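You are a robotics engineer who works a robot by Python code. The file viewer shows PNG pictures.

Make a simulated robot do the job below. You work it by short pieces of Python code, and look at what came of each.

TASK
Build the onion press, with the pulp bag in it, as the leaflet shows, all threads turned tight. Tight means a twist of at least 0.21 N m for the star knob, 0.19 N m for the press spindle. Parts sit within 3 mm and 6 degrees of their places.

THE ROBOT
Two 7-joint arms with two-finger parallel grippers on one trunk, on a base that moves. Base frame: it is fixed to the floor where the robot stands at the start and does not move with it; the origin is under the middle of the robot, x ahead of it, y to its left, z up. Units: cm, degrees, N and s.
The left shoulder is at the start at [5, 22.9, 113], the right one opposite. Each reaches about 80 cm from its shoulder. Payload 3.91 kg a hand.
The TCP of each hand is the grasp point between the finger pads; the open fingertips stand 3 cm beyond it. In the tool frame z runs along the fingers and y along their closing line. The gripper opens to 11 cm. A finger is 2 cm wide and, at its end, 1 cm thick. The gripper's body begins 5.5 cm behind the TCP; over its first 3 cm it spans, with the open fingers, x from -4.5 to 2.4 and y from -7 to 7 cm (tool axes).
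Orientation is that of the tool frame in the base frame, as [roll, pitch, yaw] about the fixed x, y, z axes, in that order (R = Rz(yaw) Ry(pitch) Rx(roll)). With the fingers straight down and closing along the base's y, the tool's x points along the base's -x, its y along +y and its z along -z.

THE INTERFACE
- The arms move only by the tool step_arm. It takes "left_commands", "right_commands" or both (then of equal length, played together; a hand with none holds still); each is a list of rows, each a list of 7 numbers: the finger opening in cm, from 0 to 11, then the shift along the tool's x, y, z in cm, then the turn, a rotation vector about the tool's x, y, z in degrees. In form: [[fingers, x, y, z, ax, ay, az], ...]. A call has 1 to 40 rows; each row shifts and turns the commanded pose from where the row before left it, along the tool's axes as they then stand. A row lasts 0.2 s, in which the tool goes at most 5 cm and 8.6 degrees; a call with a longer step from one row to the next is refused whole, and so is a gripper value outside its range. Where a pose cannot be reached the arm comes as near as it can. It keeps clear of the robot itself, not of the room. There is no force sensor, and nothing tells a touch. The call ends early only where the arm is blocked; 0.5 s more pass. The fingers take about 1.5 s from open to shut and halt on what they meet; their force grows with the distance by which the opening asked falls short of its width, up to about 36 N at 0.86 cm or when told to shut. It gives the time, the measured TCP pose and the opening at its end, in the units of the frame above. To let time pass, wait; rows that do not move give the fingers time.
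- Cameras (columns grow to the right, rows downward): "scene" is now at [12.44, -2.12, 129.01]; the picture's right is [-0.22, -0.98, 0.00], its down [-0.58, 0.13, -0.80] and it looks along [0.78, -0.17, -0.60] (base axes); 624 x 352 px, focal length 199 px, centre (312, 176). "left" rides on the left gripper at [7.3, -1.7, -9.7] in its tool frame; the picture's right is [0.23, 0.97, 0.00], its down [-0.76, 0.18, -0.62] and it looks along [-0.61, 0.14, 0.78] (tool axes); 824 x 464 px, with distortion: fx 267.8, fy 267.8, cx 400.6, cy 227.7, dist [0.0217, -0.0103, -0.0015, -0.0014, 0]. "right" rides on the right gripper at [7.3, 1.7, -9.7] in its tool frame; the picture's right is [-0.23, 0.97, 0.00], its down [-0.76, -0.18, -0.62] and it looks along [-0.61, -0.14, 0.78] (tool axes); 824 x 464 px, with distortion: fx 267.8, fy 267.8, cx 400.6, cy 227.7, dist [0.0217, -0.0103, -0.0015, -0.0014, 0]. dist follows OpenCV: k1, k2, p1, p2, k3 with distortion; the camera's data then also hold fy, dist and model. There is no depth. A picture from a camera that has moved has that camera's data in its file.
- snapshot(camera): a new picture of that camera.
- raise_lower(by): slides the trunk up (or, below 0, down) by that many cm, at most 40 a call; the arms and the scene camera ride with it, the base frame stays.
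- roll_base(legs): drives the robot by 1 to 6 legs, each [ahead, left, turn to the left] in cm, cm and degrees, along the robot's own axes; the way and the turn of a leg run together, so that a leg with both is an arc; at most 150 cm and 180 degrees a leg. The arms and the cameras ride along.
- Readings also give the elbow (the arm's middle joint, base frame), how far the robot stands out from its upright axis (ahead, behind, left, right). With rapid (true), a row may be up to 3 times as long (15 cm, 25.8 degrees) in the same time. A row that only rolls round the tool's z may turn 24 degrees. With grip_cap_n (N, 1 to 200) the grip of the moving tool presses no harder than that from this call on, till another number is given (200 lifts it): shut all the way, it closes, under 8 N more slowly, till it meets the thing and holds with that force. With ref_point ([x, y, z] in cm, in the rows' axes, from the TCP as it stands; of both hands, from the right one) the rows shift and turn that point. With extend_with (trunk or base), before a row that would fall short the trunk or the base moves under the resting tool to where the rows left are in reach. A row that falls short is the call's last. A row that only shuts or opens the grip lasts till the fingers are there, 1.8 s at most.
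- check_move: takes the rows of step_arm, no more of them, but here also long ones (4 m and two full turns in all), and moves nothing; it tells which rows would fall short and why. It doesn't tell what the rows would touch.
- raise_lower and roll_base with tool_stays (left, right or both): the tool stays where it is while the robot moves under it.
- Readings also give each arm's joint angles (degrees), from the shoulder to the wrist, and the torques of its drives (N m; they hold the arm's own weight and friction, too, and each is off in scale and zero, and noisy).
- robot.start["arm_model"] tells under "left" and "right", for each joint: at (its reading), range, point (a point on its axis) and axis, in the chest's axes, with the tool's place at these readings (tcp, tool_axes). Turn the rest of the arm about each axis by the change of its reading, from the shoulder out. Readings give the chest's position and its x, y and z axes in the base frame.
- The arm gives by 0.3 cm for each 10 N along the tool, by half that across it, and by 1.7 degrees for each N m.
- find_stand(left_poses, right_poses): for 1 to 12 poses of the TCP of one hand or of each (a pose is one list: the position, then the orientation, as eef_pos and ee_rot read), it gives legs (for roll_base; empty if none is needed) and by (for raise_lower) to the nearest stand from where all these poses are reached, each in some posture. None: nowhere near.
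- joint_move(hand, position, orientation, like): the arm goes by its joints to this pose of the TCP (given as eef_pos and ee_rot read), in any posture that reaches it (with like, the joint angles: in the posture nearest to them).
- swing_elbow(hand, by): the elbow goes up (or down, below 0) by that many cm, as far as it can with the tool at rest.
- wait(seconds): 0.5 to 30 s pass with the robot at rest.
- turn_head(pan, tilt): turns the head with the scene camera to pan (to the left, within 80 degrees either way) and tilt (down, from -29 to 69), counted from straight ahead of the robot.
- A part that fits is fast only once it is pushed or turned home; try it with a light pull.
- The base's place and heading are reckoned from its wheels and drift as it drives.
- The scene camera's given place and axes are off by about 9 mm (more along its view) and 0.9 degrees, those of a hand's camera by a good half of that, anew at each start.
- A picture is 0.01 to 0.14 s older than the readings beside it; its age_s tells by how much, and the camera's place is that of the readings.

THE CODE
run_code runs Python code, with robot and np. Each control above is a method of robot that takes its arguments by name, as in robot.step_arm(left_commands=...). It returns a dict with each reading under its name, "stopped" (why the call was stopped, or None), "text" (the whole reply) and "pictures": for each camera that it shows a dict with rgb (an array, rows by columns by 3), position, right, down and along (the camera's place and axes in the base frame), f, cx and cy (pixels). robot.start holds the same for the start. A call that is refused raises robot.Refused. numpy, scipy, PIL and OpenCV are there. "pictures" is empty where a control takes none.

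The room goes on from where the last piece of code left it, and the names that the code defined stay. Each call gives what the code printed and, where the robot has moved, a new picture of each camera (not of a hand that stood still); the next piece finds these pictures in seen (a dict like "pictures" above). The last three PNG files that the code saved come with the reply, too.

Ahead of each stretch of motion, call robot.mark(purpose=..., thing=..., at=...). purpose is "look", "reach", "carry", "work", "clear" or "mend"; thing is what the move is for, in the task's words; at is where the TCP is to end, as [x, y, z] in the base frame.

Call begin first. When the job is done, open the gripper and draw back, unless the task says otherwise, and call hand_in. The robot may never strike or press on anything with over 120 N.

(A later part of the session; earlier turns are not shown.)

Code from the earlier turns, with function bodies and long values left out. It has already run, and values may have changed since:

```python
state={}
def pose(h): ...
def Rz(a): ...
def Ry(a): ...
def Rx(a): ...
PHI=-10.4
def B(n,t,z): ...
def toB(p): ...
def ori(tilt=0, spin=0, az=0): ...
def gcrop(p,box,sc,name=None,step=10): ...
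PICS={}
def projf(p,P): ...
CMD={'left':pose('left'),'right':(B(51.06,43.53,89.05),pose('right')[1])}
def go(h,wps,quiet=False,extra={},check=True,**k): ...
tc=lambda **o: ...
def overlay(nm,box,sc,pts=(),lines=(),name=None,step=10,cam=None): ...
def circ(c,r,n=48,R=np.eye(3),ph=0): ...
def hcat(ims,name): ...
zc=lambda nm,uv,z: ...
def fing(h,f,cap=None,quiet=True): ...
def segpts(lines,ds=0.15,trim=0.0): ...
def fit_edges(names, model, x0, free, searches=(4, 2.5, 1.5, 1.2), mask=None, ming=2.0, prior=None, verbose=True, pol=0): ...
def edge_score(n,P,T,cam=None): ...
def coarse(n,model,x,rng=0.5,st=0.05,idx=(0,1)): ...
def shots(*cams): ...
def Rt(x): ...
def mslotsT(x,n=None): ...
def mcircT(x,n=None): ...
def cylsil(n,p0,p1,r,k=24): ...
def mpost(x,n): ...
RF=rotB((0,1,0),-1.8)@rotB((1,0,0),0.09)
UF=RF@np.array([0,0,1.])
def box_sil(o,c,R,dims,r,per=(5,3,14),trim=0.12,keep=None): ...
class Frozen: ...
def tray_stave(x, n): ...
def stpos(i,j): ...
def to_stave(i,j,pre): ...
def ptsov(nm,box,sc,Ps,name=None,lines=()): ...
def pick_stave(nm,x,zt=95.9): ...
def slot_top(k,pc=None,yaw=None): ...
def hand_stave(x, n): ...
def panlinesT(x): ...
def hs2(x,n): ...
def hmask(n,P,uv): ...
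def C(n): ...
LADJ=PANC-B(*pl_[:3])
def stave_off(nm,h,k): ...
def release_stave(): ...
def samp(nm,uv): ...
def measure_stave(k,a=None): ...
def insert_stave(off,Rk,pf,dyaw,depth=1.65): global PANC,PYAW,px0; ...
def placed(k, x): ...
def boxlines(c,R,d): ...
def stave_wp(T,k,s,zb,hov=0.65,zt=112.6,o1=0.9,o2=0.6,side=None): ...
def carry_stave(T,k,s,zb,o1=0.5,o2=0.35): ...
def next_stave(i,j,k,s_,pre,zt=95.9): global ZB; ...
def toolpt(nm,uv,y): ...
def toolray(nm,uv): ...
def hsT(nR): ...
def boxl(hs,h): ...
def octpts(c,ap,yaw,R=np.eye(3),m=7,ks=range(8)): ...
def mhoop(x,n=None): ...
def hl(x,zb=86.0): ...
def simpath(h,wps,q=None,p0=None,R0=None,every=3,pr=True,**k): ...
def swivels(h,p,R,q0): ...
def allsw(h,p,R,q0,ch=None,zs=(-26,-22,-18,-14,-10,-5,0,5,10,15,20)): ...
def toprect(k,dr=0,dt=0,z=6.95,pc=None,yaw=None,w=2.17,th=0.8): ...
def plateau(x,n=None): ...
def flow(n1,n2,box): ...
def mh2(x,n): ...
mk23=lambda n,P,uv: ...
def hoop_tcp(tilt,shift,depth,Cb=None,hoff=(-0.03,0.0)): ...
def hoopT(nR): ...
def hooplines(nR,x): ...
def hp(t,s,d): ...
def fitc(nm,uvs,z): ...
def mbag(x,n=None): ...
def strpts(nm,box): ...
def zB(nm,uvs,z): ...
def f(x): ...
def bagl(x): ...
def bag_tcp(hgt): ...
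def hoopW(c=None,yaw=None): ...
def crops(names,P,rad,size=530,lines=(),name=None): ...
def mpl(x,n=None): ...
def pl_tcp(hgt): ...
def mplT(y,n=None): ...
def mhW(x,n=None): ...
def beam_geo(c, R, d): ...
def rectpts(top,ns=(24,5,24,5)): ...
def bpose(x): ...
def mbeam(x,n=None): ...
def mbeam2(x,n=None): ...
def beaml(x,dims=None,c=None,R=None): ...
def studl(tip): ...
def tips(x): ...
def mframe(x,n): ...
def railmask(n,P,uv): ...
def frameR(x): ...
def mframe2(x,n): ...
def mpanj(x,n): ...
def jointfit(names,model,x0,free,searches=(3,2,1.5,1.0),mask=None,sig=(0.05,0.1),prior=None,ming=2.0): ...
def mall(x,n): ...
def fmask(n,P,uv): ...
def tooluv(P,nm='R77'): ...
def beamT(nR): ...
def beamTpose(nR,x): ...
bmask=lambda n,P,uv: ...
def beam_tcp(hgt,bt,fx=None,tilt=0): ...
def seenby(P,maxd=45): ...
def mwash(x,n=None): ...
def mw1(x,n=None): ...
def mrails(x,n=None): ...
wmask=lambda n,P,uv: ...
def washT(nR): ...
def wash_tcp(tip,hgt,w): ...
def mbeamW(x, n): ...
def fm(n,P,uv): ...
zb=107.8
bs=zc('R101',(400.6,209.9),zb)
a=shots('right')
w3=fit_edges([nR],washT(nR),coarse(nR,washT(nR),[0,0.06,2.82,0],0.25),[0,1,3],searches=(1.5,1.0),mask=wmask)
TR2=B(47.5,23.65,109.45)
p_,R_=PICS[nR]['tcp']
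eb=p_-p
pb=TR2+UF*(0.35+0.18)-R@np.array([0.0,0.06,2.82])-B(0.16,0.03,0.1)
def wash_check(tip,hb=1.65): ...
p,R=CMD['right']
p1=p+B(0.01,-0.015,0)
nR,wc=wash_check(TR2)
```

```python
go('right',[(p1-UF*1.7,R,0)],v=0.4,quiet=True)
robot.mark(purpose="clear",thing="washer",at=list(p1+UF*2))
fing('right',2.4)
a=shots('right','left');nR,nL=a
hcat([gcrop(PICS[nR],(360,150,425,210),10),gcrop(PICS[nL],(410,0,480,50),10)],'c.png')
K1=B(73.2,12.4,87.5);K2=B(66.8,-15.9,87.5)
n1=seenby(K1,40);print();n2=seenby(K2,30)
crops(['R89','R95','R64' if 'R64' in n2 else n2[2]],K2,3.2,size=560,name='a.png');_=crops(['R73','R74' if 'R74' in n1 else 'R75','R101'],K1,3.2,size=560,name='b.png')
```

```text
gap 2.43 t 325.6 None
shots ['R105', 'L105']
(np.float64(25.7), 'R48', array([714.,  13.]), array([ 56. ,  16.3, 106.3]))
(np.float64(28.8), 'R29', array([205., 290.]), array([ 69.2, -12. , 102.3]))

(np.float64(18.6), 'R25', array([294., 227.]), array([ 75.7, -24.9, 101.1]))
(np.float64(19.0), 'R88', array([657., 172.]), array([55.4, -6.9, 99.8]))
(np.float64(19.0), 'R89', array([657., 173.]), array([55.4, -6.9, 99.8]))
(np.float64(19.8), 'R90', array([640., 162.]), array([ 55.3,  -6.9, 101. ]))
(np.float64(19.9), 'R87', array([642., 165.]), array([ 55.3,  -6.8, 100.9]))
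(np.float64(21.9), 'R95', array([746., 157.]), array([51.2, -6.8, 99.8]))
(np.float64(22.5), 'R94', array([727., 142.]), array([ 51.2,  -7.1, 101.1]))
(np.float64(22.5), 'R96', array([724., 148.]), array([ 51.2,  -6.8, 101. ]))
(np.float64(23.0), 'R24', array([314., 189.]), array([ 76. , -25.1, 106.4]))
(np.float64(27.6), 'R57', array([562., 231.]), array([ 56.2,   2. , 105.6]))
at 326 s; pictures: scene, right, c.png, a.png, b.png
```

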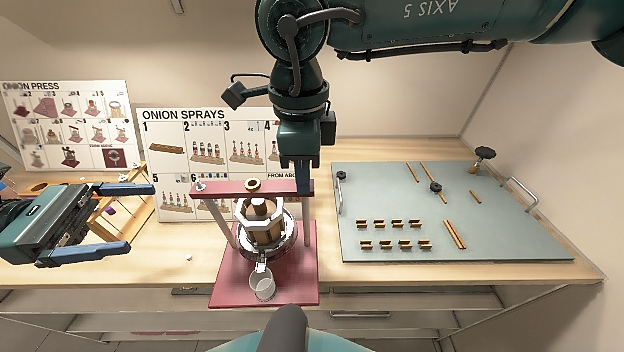

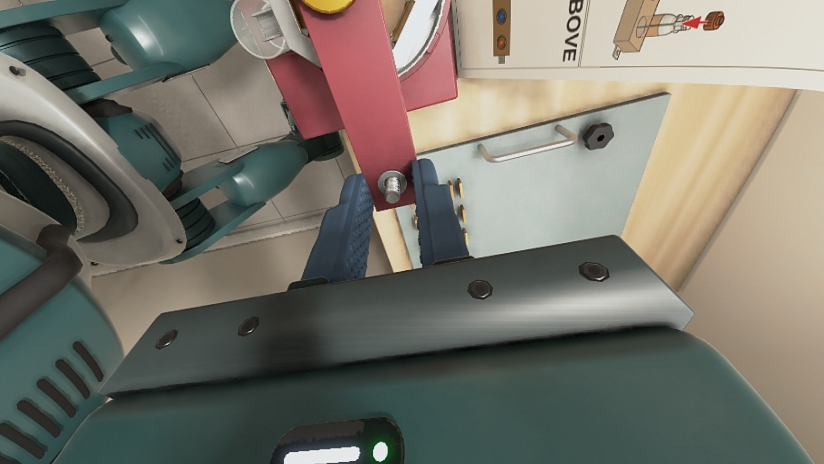

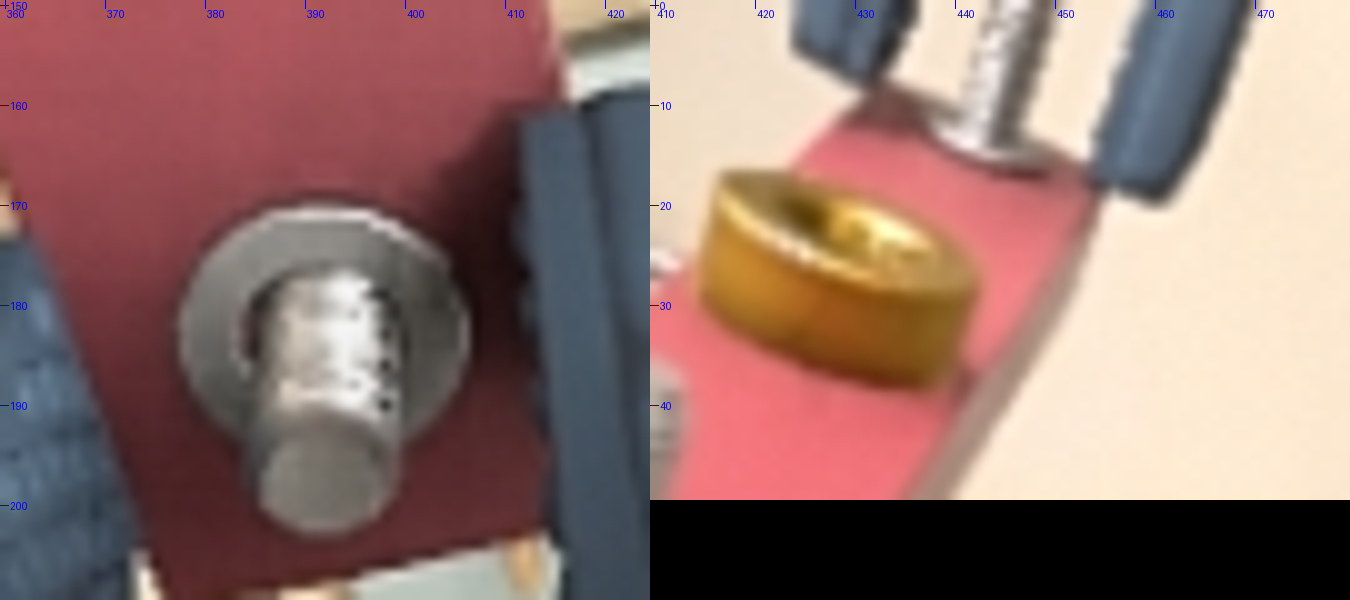

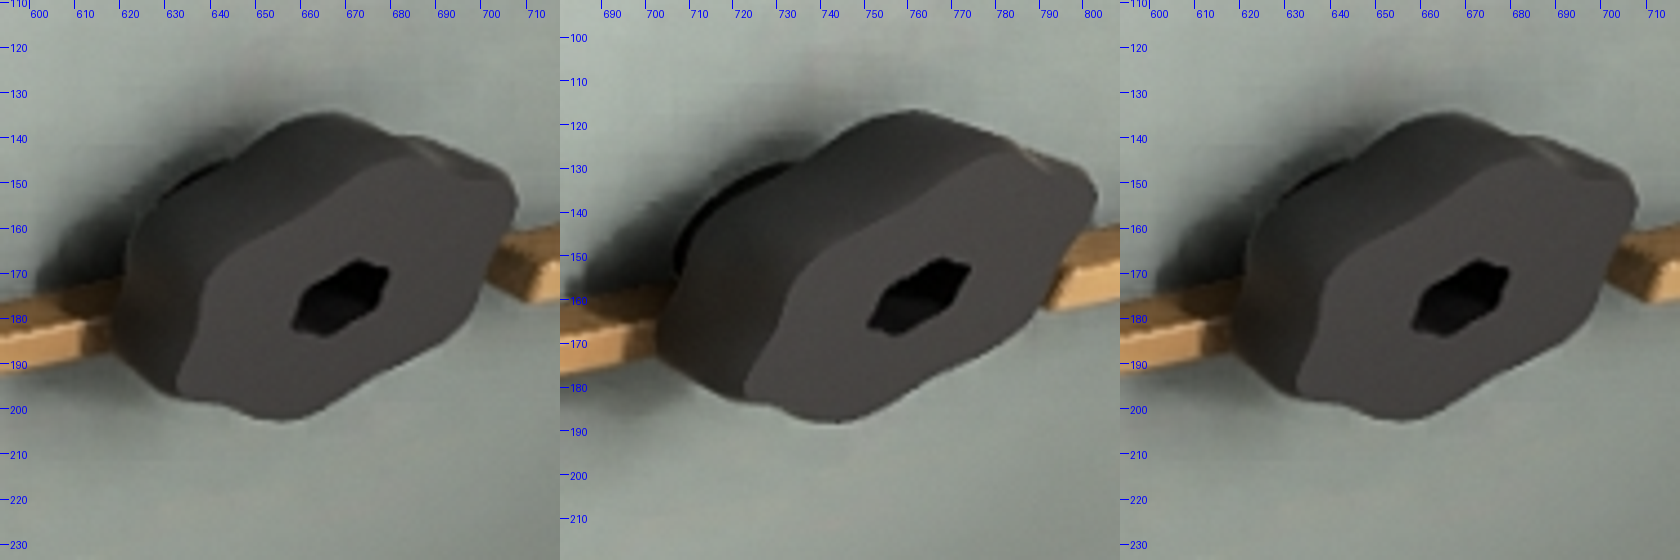

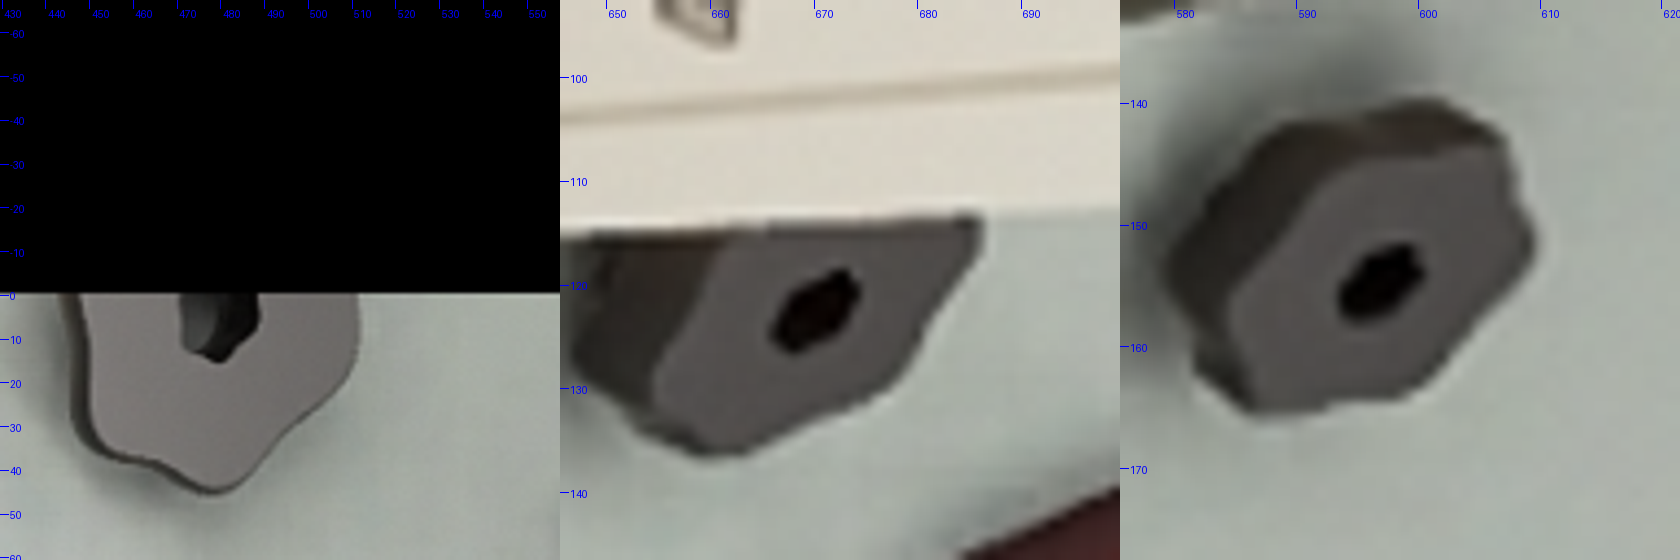

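```python
print(tc(R89=(669,175.5),R95=(762.7,159.5),R87=(654,166.5)));print(tc(R101=(597,154.7),R73=(479.5,3),R75=(670,122.5)))
def lobes(c,R,r0,a,ph,n=72):
    th=np.linspace(0,2*np.pi,n+1);r=r0+a*np.cos(6*(th-np.radians(ph)));return c+(R@np.array([r*np.cos(th),r*np.sin(th),0*th])).T
def mknob(x,n=None):
    c=B(*x[:3]);R=Rz(PHI)@Rx(x[8])@Ry(x[9]);return segpts([lobes(c,R,x[4],x[5],x[3]),lobes(c,R,x[6],x[7],x[3],24)])
def kinit(nm,c0):
    best=(-1,None)
    for ph in range(0,60,4):
        x=np.r_[c0,ph,1.6,0.1,0.43,0.03,0,0];sc=edge_score(nm,*mknob(x),C(nm))
        if sc>best[0]:best=(sc,x)
    return best[1]
k2=kinit('R89',tc(R89=(669,175.5),R95=(762.7,159.5),R87=(654,166.5))[0]);print(k2)
k2,D=jointfit(['R89','R95','R87','R94','R57','R24'],mknob,k2,list(range(10)),searches=(3,2,1.5,1.0))
k1=kinit('R101',tc(R101=(597,154.7),R73=(479.5,3),R75=(670,122.5))[0]);k1[4:8]=k2[4:8];print(k1)
k1,D=jointfit(['R101','R73','R103','R97','R48'],mknob,k1,[0,1,2,3],searches=(3,2,1.5,1.0))
def knobl(x,hh=1.3,H=2.2,rh=0.95):
    c=B(*x[:3]);R=Rz(PHI)@Rx(x[8])@Ry(x[9]);return [lobes(c,R,x[4],x[5],x[3]),lobes(c-R[:,2]*hh,R,x[4],x[5],x[3]),lobes(c,R,x[6],x[7],x[3],24),circ(B(x[0],x[1],86.0),rh)]
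crops(['R89','R95','R57'],B(*k2[:3]),3.0,size=560,lines=knobl(k2),name='a.png');_=crops(['R73','R101','L94'],B(*k1[:3]),3.0,size=560,lines=knobl(k1),name='b.png')
PICS['L94']['adj']=LADJ;u,v=projf(C('L94'),B(*k2[:3]))[0].astype(int);overlay('L78',(u-12,v-8,u+12,v+16),30,lines=knobl(k2),name='c.png')
```

```text
(array([ 66.811, -15.697,  88.2  ]), [0.03, 0.03, 0.03])
(array([72.451, 12.85 , 88.07 ]), [0.04, 0.04, 0.01])
[ 66.811 -15.697  88.2    24.      1.6     0.1     0.43    0.03    0.      0.   ]
[66.76, -15.664, 88.213, 33.509, 1.506, 0.105, 0.433, 0.038, 0.258, 0.24] {'R89': (92, 0.12), 'R95': (87, 0.13), 'R87': (92, 0.12), 'R94': (86, 0.13), 'R57': (81, 0.15), 'R24': (65, 0.21)}
sd [0.041, 0.036, 0.043, 0.459, 0.006, 0.005, 0.005, 0.009, 0.248, 0.247]
[72.451 12.85  88.07  56.     1.506  0.105  0.433  0.038  0.     0.   ]
[72.396, 12.887, 88.176, 56.5, 1.506, 0.105, 0.433, 0.038, 0.0, 0.0] {'R101': (94, 0.13), 'R73': (48, 0.25), 'R103': (94, 0.13), 'R97': (94, 0.13), 'R48': (47, 0.14)}
sd [0.051, 0.042, 0.079, 0.711]
at 326 s; pictures: a.png, b.png, c.png
```

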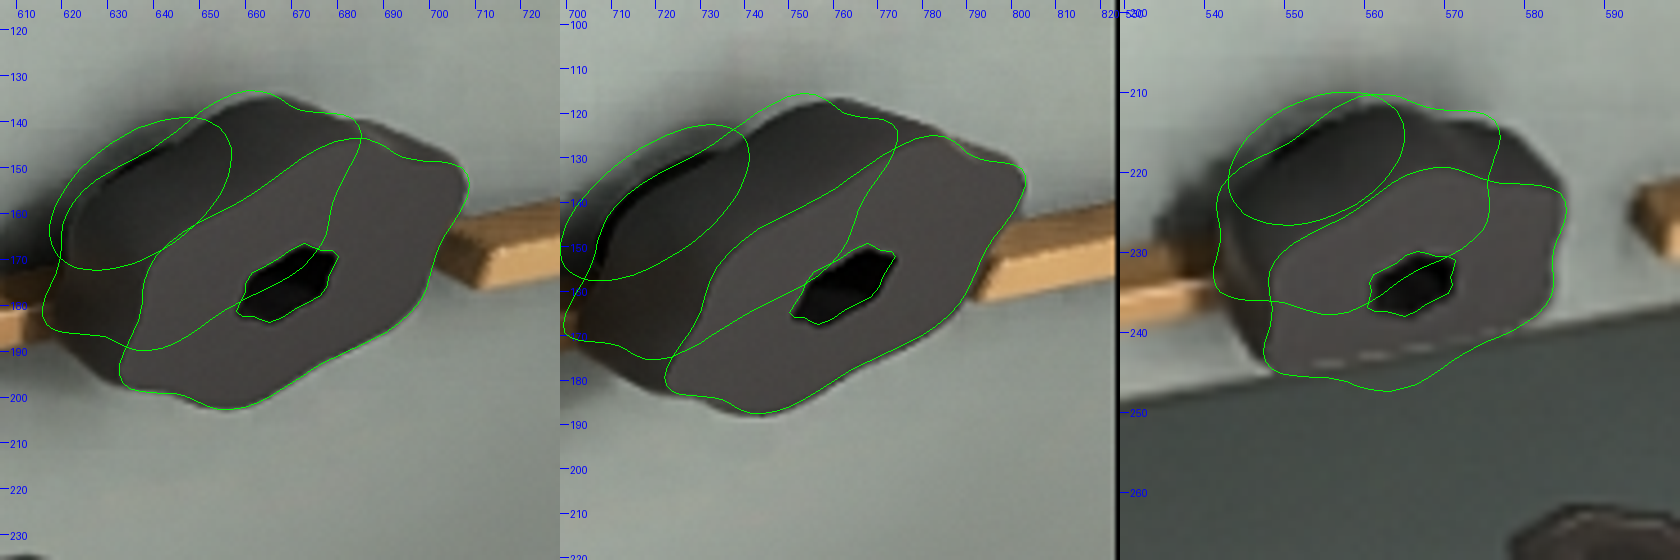

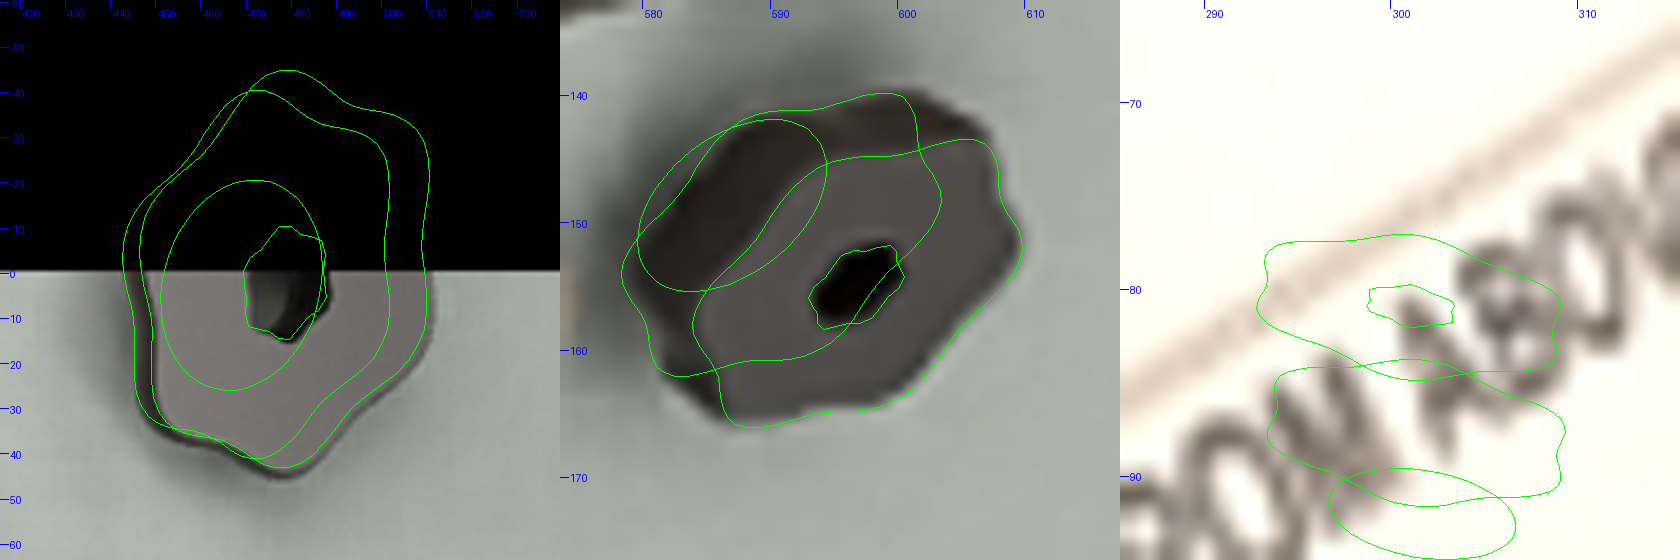

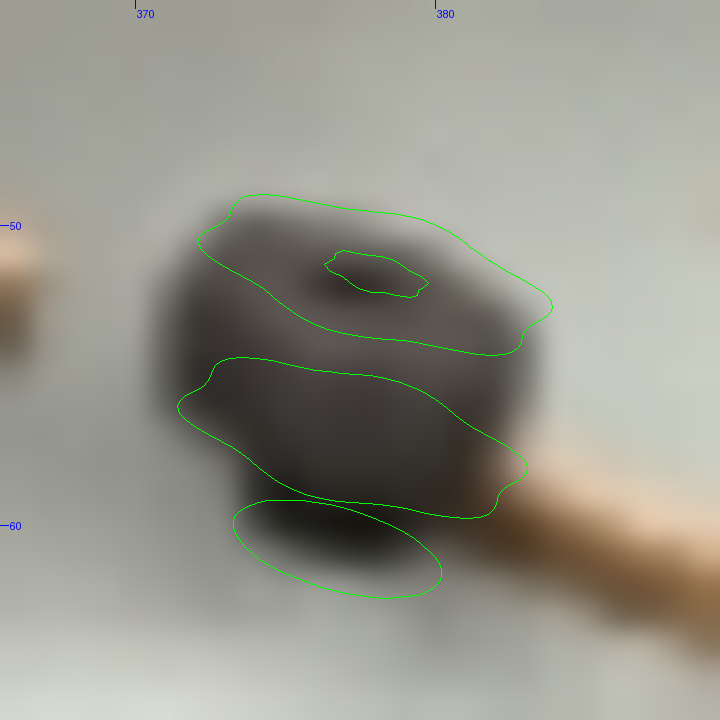

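```python
p,R=CMD['right'];RK=ori(0,333.5);Tk=B(66.76,-15.66,89.7)
wp=[(p+UF*2.5,R,2.4),(B(49,19,114.5),ori(0,278),3),(B(58,2,107),ori(0,302),4),(B(65.5,-13,97.5),ori(0,328),4.4),(Tk+B(0,0,4.5),RK,4.4),(Tk+B(0,0,2.6),RK,4.4)]
robot.mark(purpose="reach",thing="star knob",at=list(Tk))
go('right',wp,blend=1)
a=shots('right');nR=a[0]
kmask=lambda n,P,uv:(uv[:,1]<150)|((uv[:,0]>358)&(uv[:,0]<428))
y=fit_edges([nR],mknob,coarse(nR,mknob,k2,0.3),[0,1,3],searches=(1.5,1.0),mask=kmask)
overlay(nR,(335,110,455,240),8,lines=knobl(y,1.2,rh=0.85),name='a.png')
```

```text
t 329.3 stopped None
right pos [62.89, -27.62, 92.28] B [ 66.843 -15.813  92.28 ] rot [179.9, -0.1, 142.9] gap 4.55 q [91.8, 49.2, -104.6, 65.2, -83.1, 78.7, -137.6] tau [12.49, -0.2, 4.57, -0.43, -0.05, -0.08, -0.05] elbowB [ 38.045 -21.882 117.42 ]
  err B [ 0.083 -0.153 -0.02 ] [-0.1  0.1  0.2]
shots ['R106']
[ 66.828 -15.674  88.213  33.62    1.506   0.105   0.433   0.038   0.258   0.24 ] {'R106': (81, 0.15)}
at 329 s; pictures: scene, right, a.png
```

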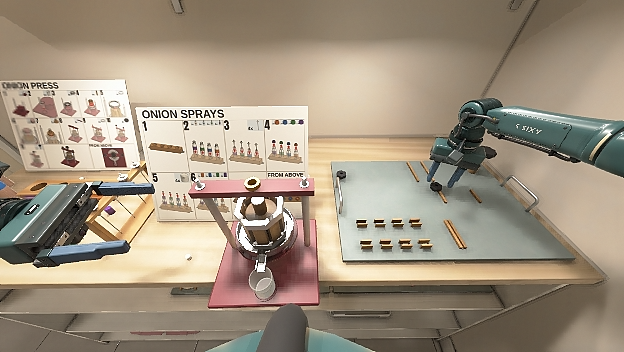

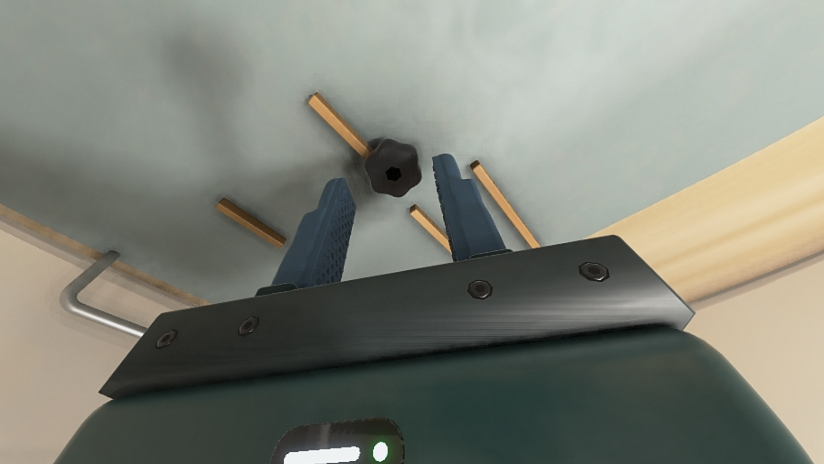

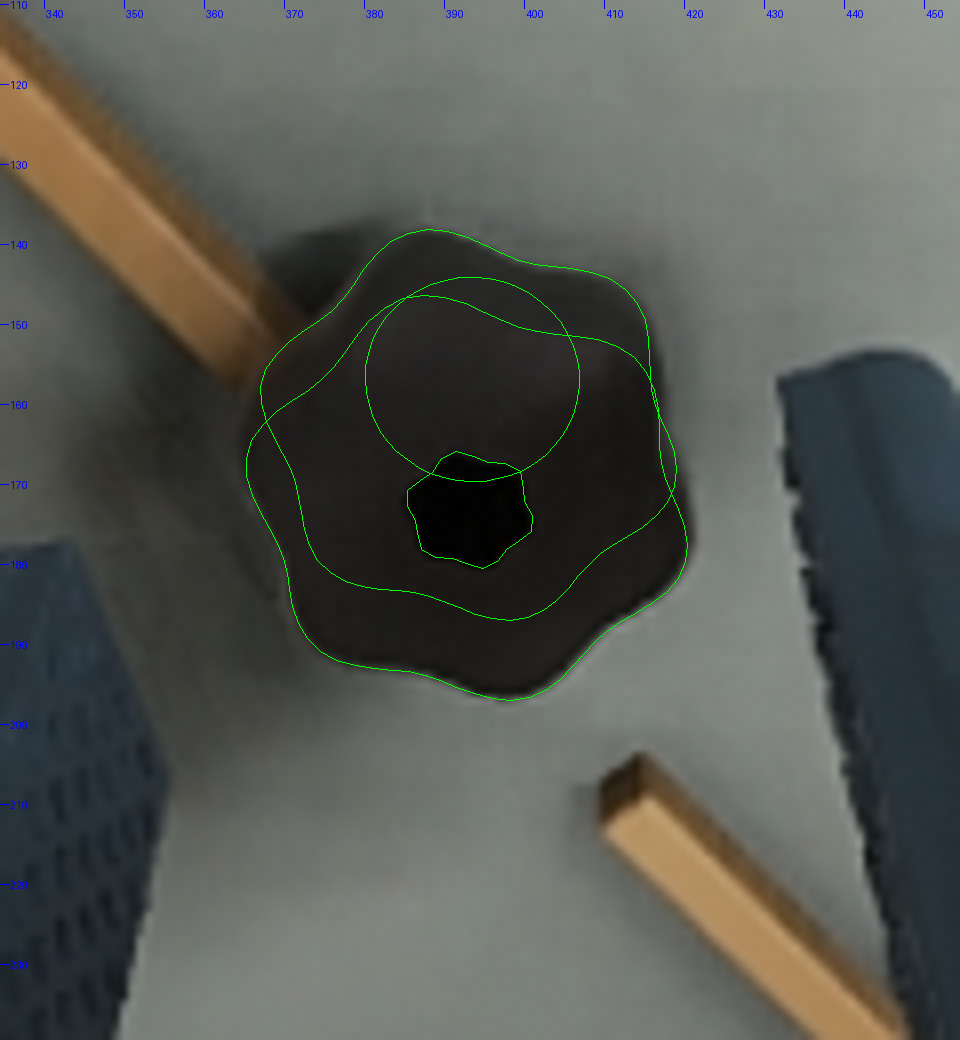

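```python
p,R=CMD['right'];p_,R_=PICS[nR]['tcp']
T=p+B(y[0],y[1],0)-B(*toB(p_)[:2],0);T[2]=89.72
go('right',[(T,RK,3.9)],v=1.2)
def knobT(nR):
    def mod(x,n=None):
        p_,R_=PICS[nR]['tcp'];R=R_@Ry(x[4])@Rx(x[5]);c=p_+R_@np.array(x[:3])
        return segpts([lobes(c,R,1.506,0.105,x[3]),lobes(c,R,0.433,0.038,x[3],24)])
    return mod
def knobTl(nR,x):
    p_,R_=PICS[nR]['tcp'];R=R_@Ry(x[4])@Rx(x[5]);c=p_+R_@np.array(x[:3])
    return [lobes(c,R,1.506,0.105,x[3]),lobes(c,R,0.433,0.038,x[3],24),lobes(c+R[:,2]*1.2,R,1.506,0.105,x[3]),circ(c+R[:,2]*2.18,0.85,32,R)]
def kfit(nR,x0,free=(0,1,2,3)):
    g=PICS[nR]['gap'];mk=lambda n,P,uv:(uv[:,0]>383-g*7.5)&(uv[:,0]<389+g*9.3)
    return fit_edges([nR],knobT(nR),x0,list(free),searches=(2,1.5,1.0),mask=mk)
a=shots('right');nR=a[0];kt=kfit(nR,[0,0.03,1.5,0,0,0])
if abs(kt[0])>0.07: print('x off')
r=fing('right',0,cap=18)
a=shots('right');nR=a[0];kt=kfit(nR,kt);kt=kfit(nR,[kt[0],kt[1],PICS[nR]['tcp'][0][2]-88.21,kt[3],0,0],(0,1,3))
overlay(nR,(335,130,455,240),8,lines=knobTl(nR,kt),name='a.png')
```

```text
t 330.7 stopped None
right pos [62.94, -27.29, 89.66] B [ 66.832 -15.48   89.66 ] rot [179.9, -0.2, 142.9] gap 3.91 q [88.8, 47.8, -105.6, 63.4, -83.0, 75.0, -138.0] tau [12.92, -0.3, 4.57, 0.11, -0.03, -0.01, -0.01] elbowB [ 38.101 -21.465 116.38 ]
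  err B [ 0.04   0.065 -0.06 ] [-0.1  0.2  0.2]
shots ['R107']
[-0.009 -0.118  1.573 -0.24   0.     0.   ] {'R107': (91, 0.12)}
gap 3.02 t 335.9 None
shots ['R108']
[ 0.003 -0.059  1.434  2.132  0.     0.   ] {'R108': (30, 0.38)}
[0.058 0.117 1.506 0.849 0.    0.   ] {'R108': (76, 0.12)}
at 336 s; pictures: scene, right, a.png
```

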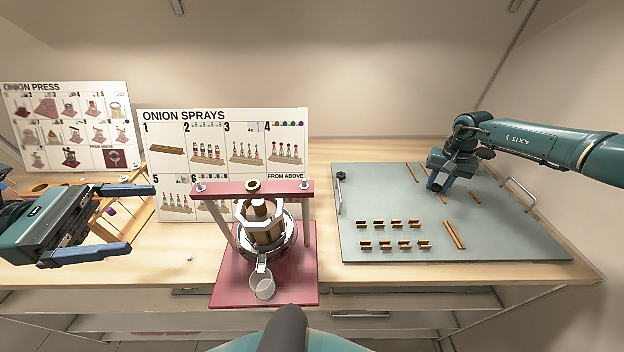

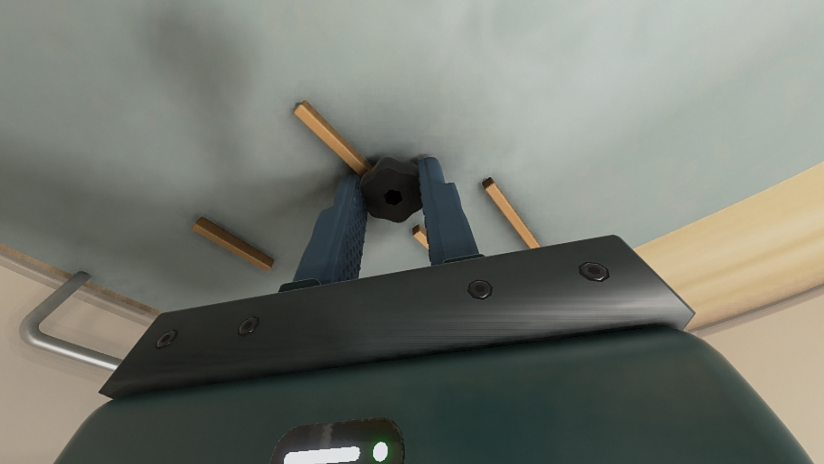

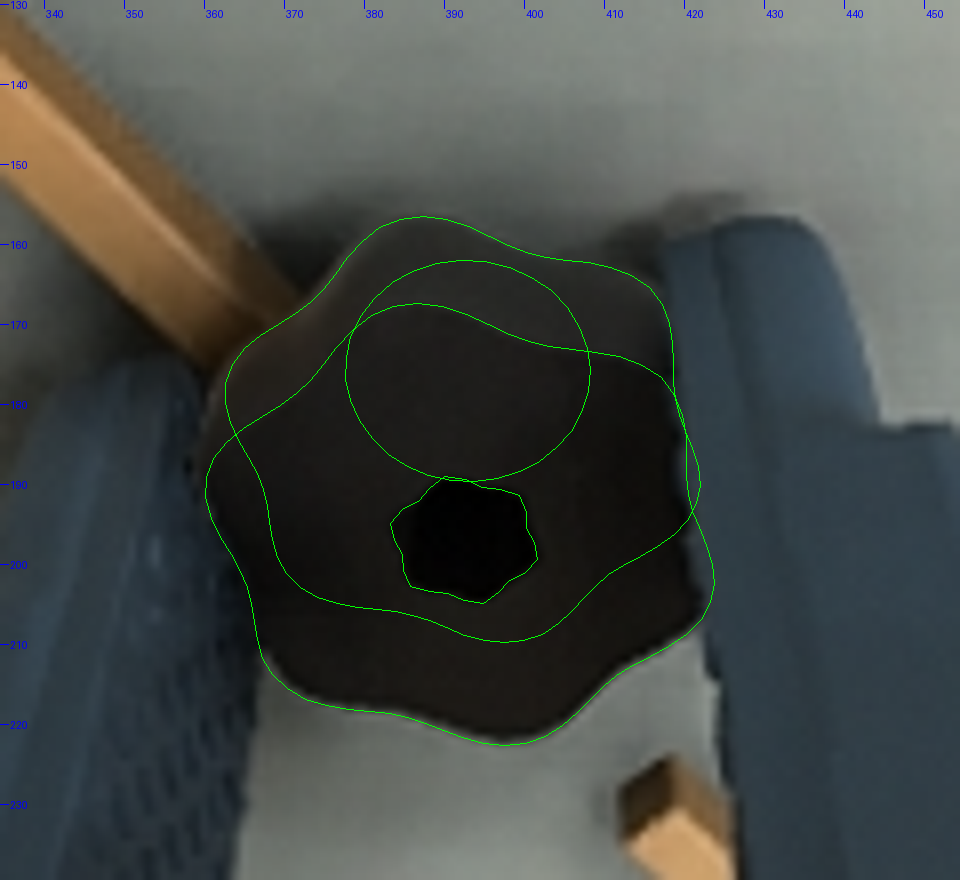

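```python
TL2=B(46.98,41.16,109.43);KB=2.18
def knob_tcp(tip,hgt,s,kt): 
    R=RF@ori(0,s);return tip+UF*(hgt+KB)-R@np.array([kt[0],kt[1],kt[2]])-B(0.16,0.03,0.03),R
pb,Rb=knob_tcp(TL2,0.6,420,[0.05,0.08,1.5])
wp=[(T+B(0,0,3),RK,0),(T+B(-2,4,10),ori(0,345),0),(B(54,10,113),ori(0,378),0),(B(48.5,27,117),RF@ori(0,403),0),(pb+UF*2.5+B(0,-1,0),Rb,0),(pb,Rb,0)]
robot.mark(purpose="carry",thing="star knob",at=list(pb-UF*0.7))
go('right',wp,blend=1)
a=shots('right','left','scene');nR,nL,nS=a;PICS[nL]['adj']=LADJ
kt2=kfit(nR,kt,(0,1,3));kt3=kfit(nR,kt2,(0,1,2,3,4,5))
def tipl(tip): return [circ(tip,0.305,24,RF),circ(tip-UF*1.49,0.37,24,RF),circ(tip-UF*1.49,0.805,32,RF)]
overlay(nR,(340,120,445,230),9,lines=knobTl(nR,kt2)+tipl(TL2),name='a.png');overlay(nL,(370,0,450,80),12,lines=knobTl(nR,kt2)[2:]+tipl(TL2),name='b.png')
```

```text
t 341.5 stopped None
right pos [53.51, 32.04, 113.65] B [ 46.847  41.173 113.65 ] rot [-178.5, 0.9, -131.0] gap 2.88 q [113.9, -17.8, -86.6, 65.2, -69.3, 95.5, -154.3] tau [10.42, 5.22, 4.61, -1.39, -0.14, -0.08, 0.02] elbowB [ 42.133  11.85  129.33 ]
  err B [ 0.067  0.047 -0.031] [-0.004  0.094  0.612]
shots ['R109', 'L109', 'S109']
[ 0.129  0.029  1.506 -0.638  0.     0.   ] {'R109': (54, 0.22)}
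[ 0.039 -0.029  1.678  0.021  0.132 -4.968] {'R109': (74, 0.17)}
at 342 s; pictures: scene, right, a.png, b.png
```

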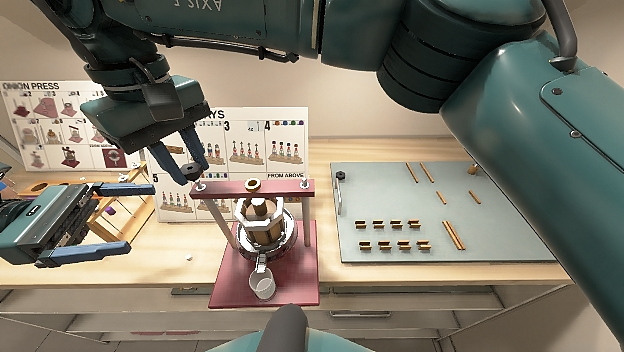

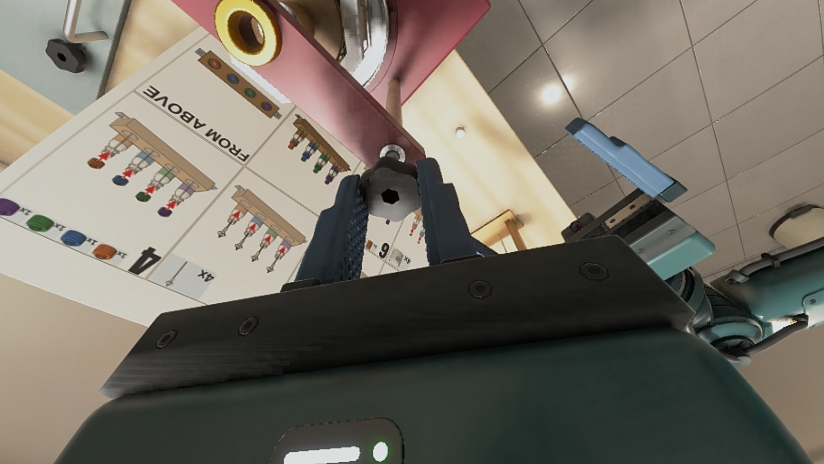

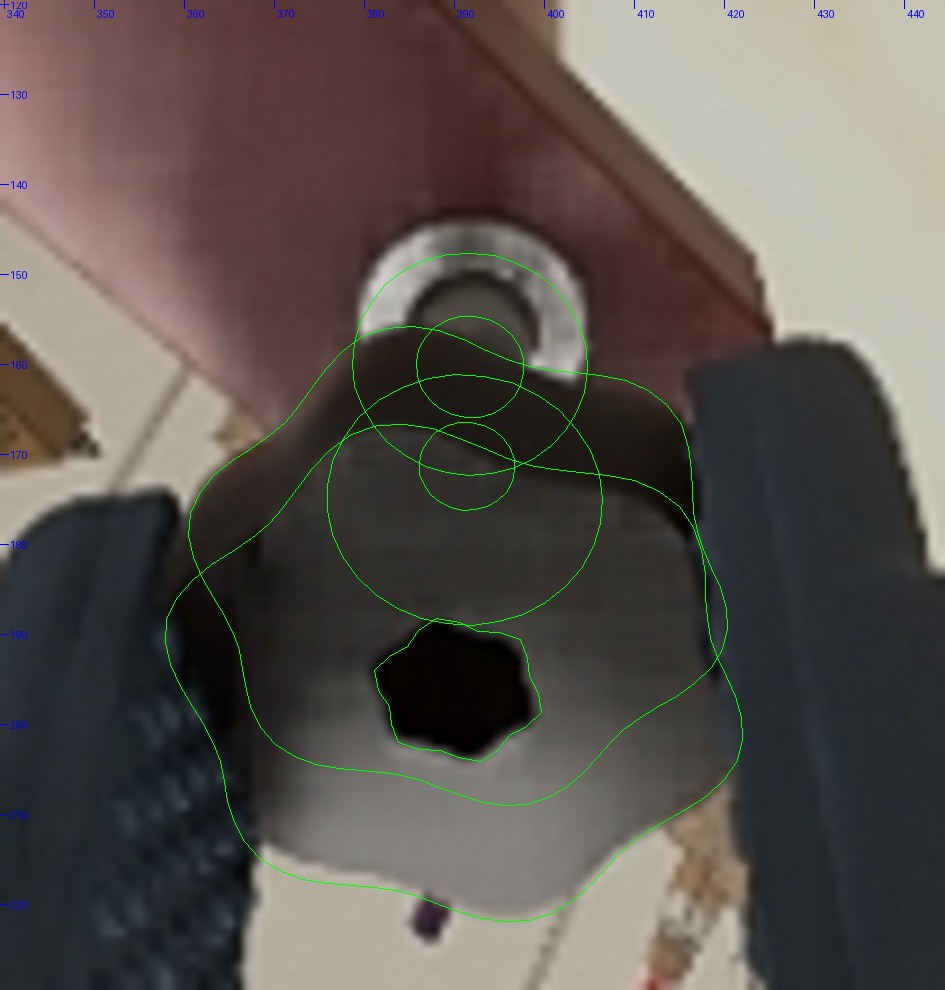

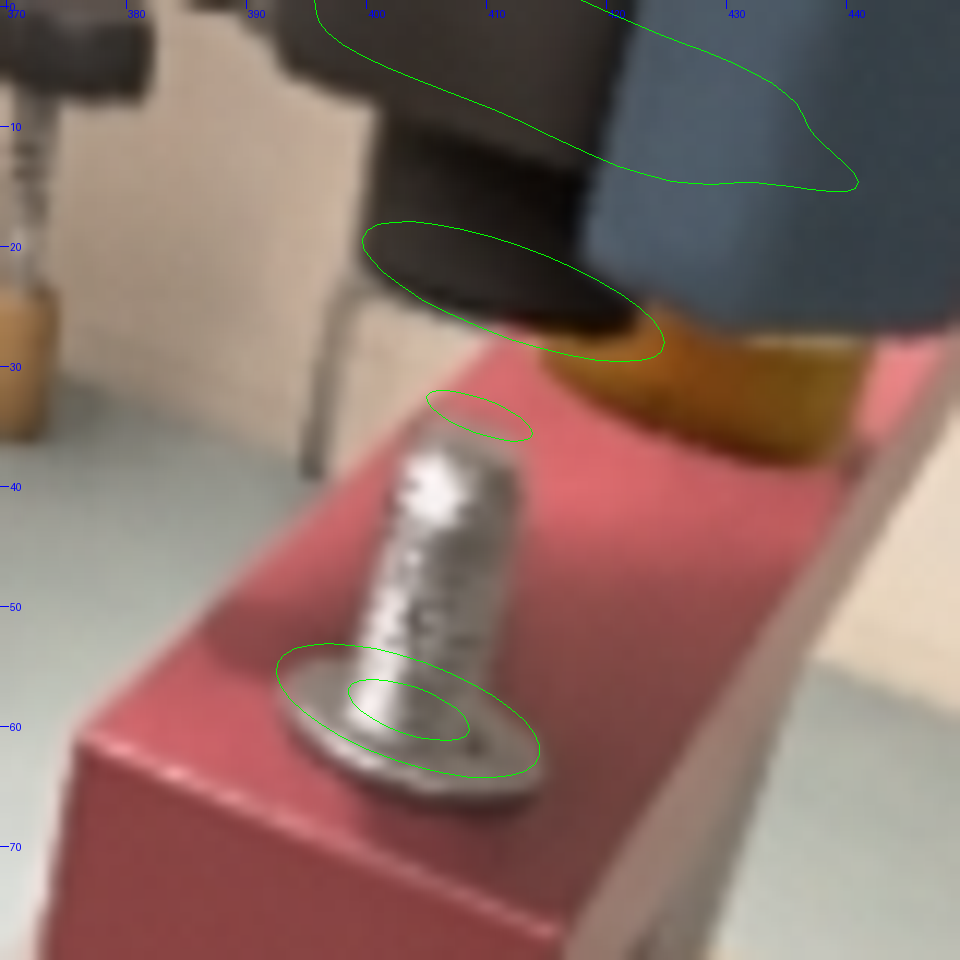

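```python
def mwo(x,n=None): return segpts([circ(B(*x[:3]),0.805,48,RF),circ(B(*x[:3]),0.43,32,RF)])
def toolat(nm,uv,z):
    a_,b_=toolray(nm,uv);return a_+(z-a_[2])/(b_[2]-a_[2])*(b_-a_)
p_,R_=PICS[nR]['tcp']
wv=fit_edges([nR],mwo,coarse(nR,mwo,toB(TL2-UF*1.49),0.4),[0,1],searches=(1.5,1.0),mask=lambda n,P,uv:uv[:,1]<155)
uw=projf(C(nR),B(*wv))[0];uk=projf(C(nR),p_+R_@kt2[:3])[0];print(uw,uk)
for zk in (1.5,1.6,1.68):
    for gap_ in (0.57,0.82):
        k_=toolat(nR,uk,zk);w_=toolat(nR,uw,zk+2.18+gap_+1.49);print(zk,gap_,k_,w_,'knob-stud B',toB(R_@np.r_[(k_-w_)[:2],0]))
print('model offset',toB(RF.T@(p_+R_@(kt2[:3]+[0,0,2.18])-TL2)))
gcrop(PICS[nL],(385,0,440,50),18,'b.png')
u,v=projf(C(nS),TL2)[0].astype(int);overlay(nS,(u-30,v-30,u+25,v+18),18,lines=knobTl(nR,kt2)[::3]+tipl(TL2)[2:],name='c.png')
```

```text
[ 46.856  41.015 107.941] {'R109': (35, 0.32)}
[391.994 156.909] [390.48  196.357]
1.5 0.57 [0.133 0.03  1.5  ] [0.309 0.1   5.74 ] knob-stud B [0.15  0.117 0.005]
1.5 0.82 [0.133 0.03  1.5  ] [0.205 0.069 5.99 ] knob-stud B [0.07  0.042 0.002]
1.6 0.57 [0.073 0.013 1.6  ] [0.267 0.088 5.84 ] knob-stud B [0.163 0.129 0.005]
1.6 0.82 [0.073 0.013 1.6  ] [0.163 0.057 6.09 ] knob-stud B [0.083 0.054 0.003]
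1.68 0.57 [ 0.026 -0.001  1.68 ] [0.234 0.078 5.92 ] knob-stud B [0.174 0.139 0.005]
1.68 0.82 [ 0.026 -0.001  1.68 ] [0.129 0.047 6.17 ] knob-stud B [0.094 0.064 0.003]
model offset [-0.021 -0.029  0.582]
at 342 s; pictures: b.png, c.png
```

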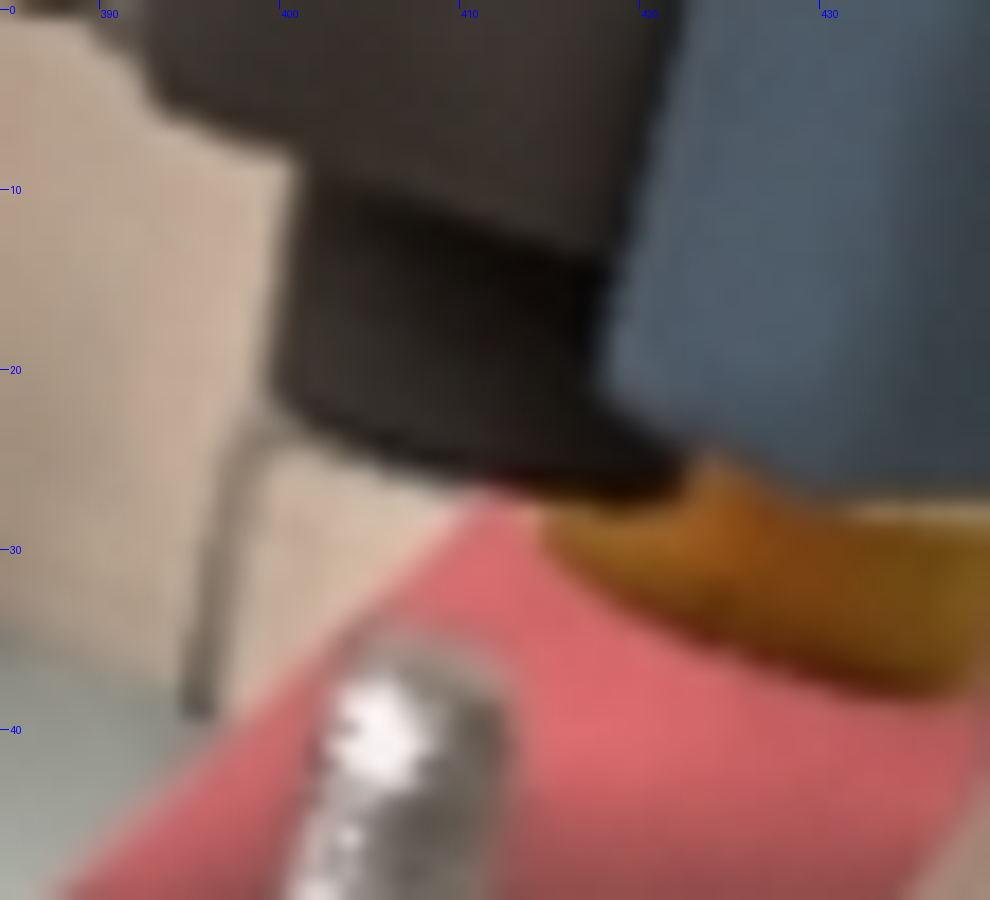

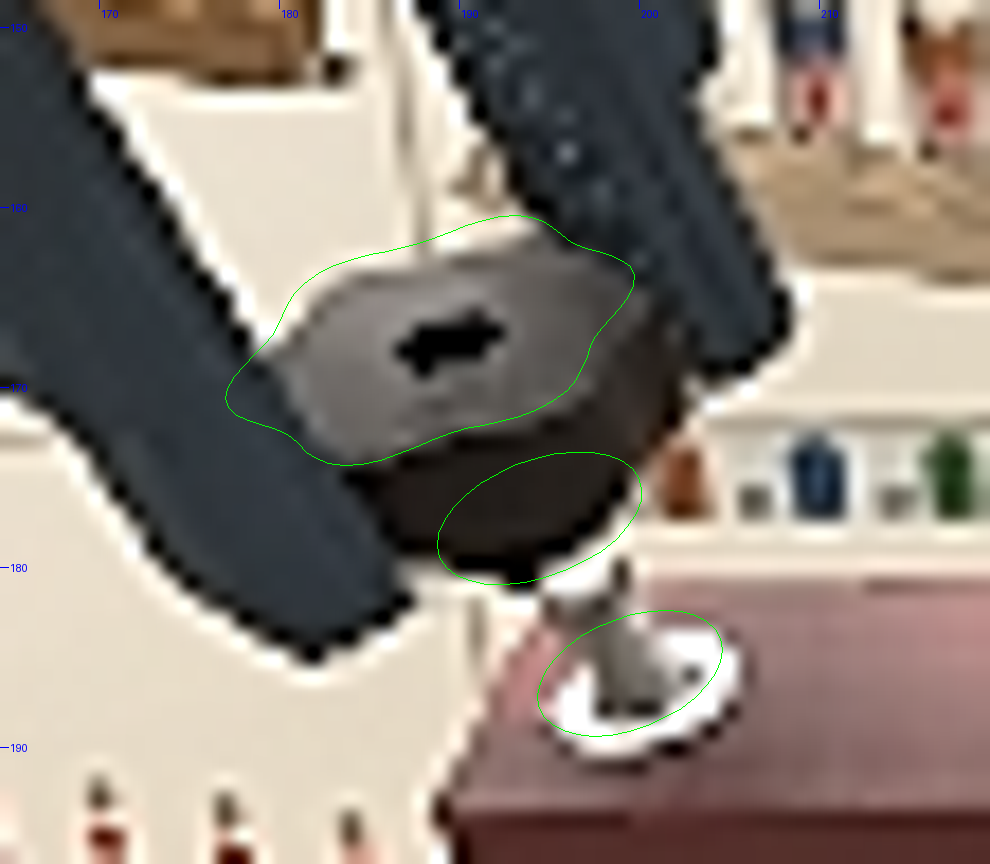

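```python
p,R=CMD['right'];p1=p+B(-0.04,-0.02,0)
robot.mark(purpose="work",thing="star knob",at=list(p1-UF*2.3))
go('right',[(p1-UF*1.1,R,0)],v=0.3)
a=shots('right','left');nR,nL=a;PICS[nL]['adj']=LADJ
gcrop(PICS[nR],(340,120,445,230),7,'a.png');gcrop(PICS[nL],(380,5,445,75),14,'b.png')
```

```text
t 343.0 stopped None
right pos [53.65, 31.97, 112.73] B [ 46.997  41.13  112.73 ] rot [-178.5, 0.9, -130.6] gap 2.88 q [112.9, -17.4, -87.4, 66.4, -69.9, 94.5, -154.1] tau [10.62, 3.79, 4.15, -1.9, -0.13, -0.18, -0.02] elbowB [ 42.516  11.423 128.64 ]
  err B [0.223 0.021 0.149] [-0.01   0.083  0.212]
shots ['R110', 'L110']
at 343 s; pictures: scene, right, a.png, b.png
```

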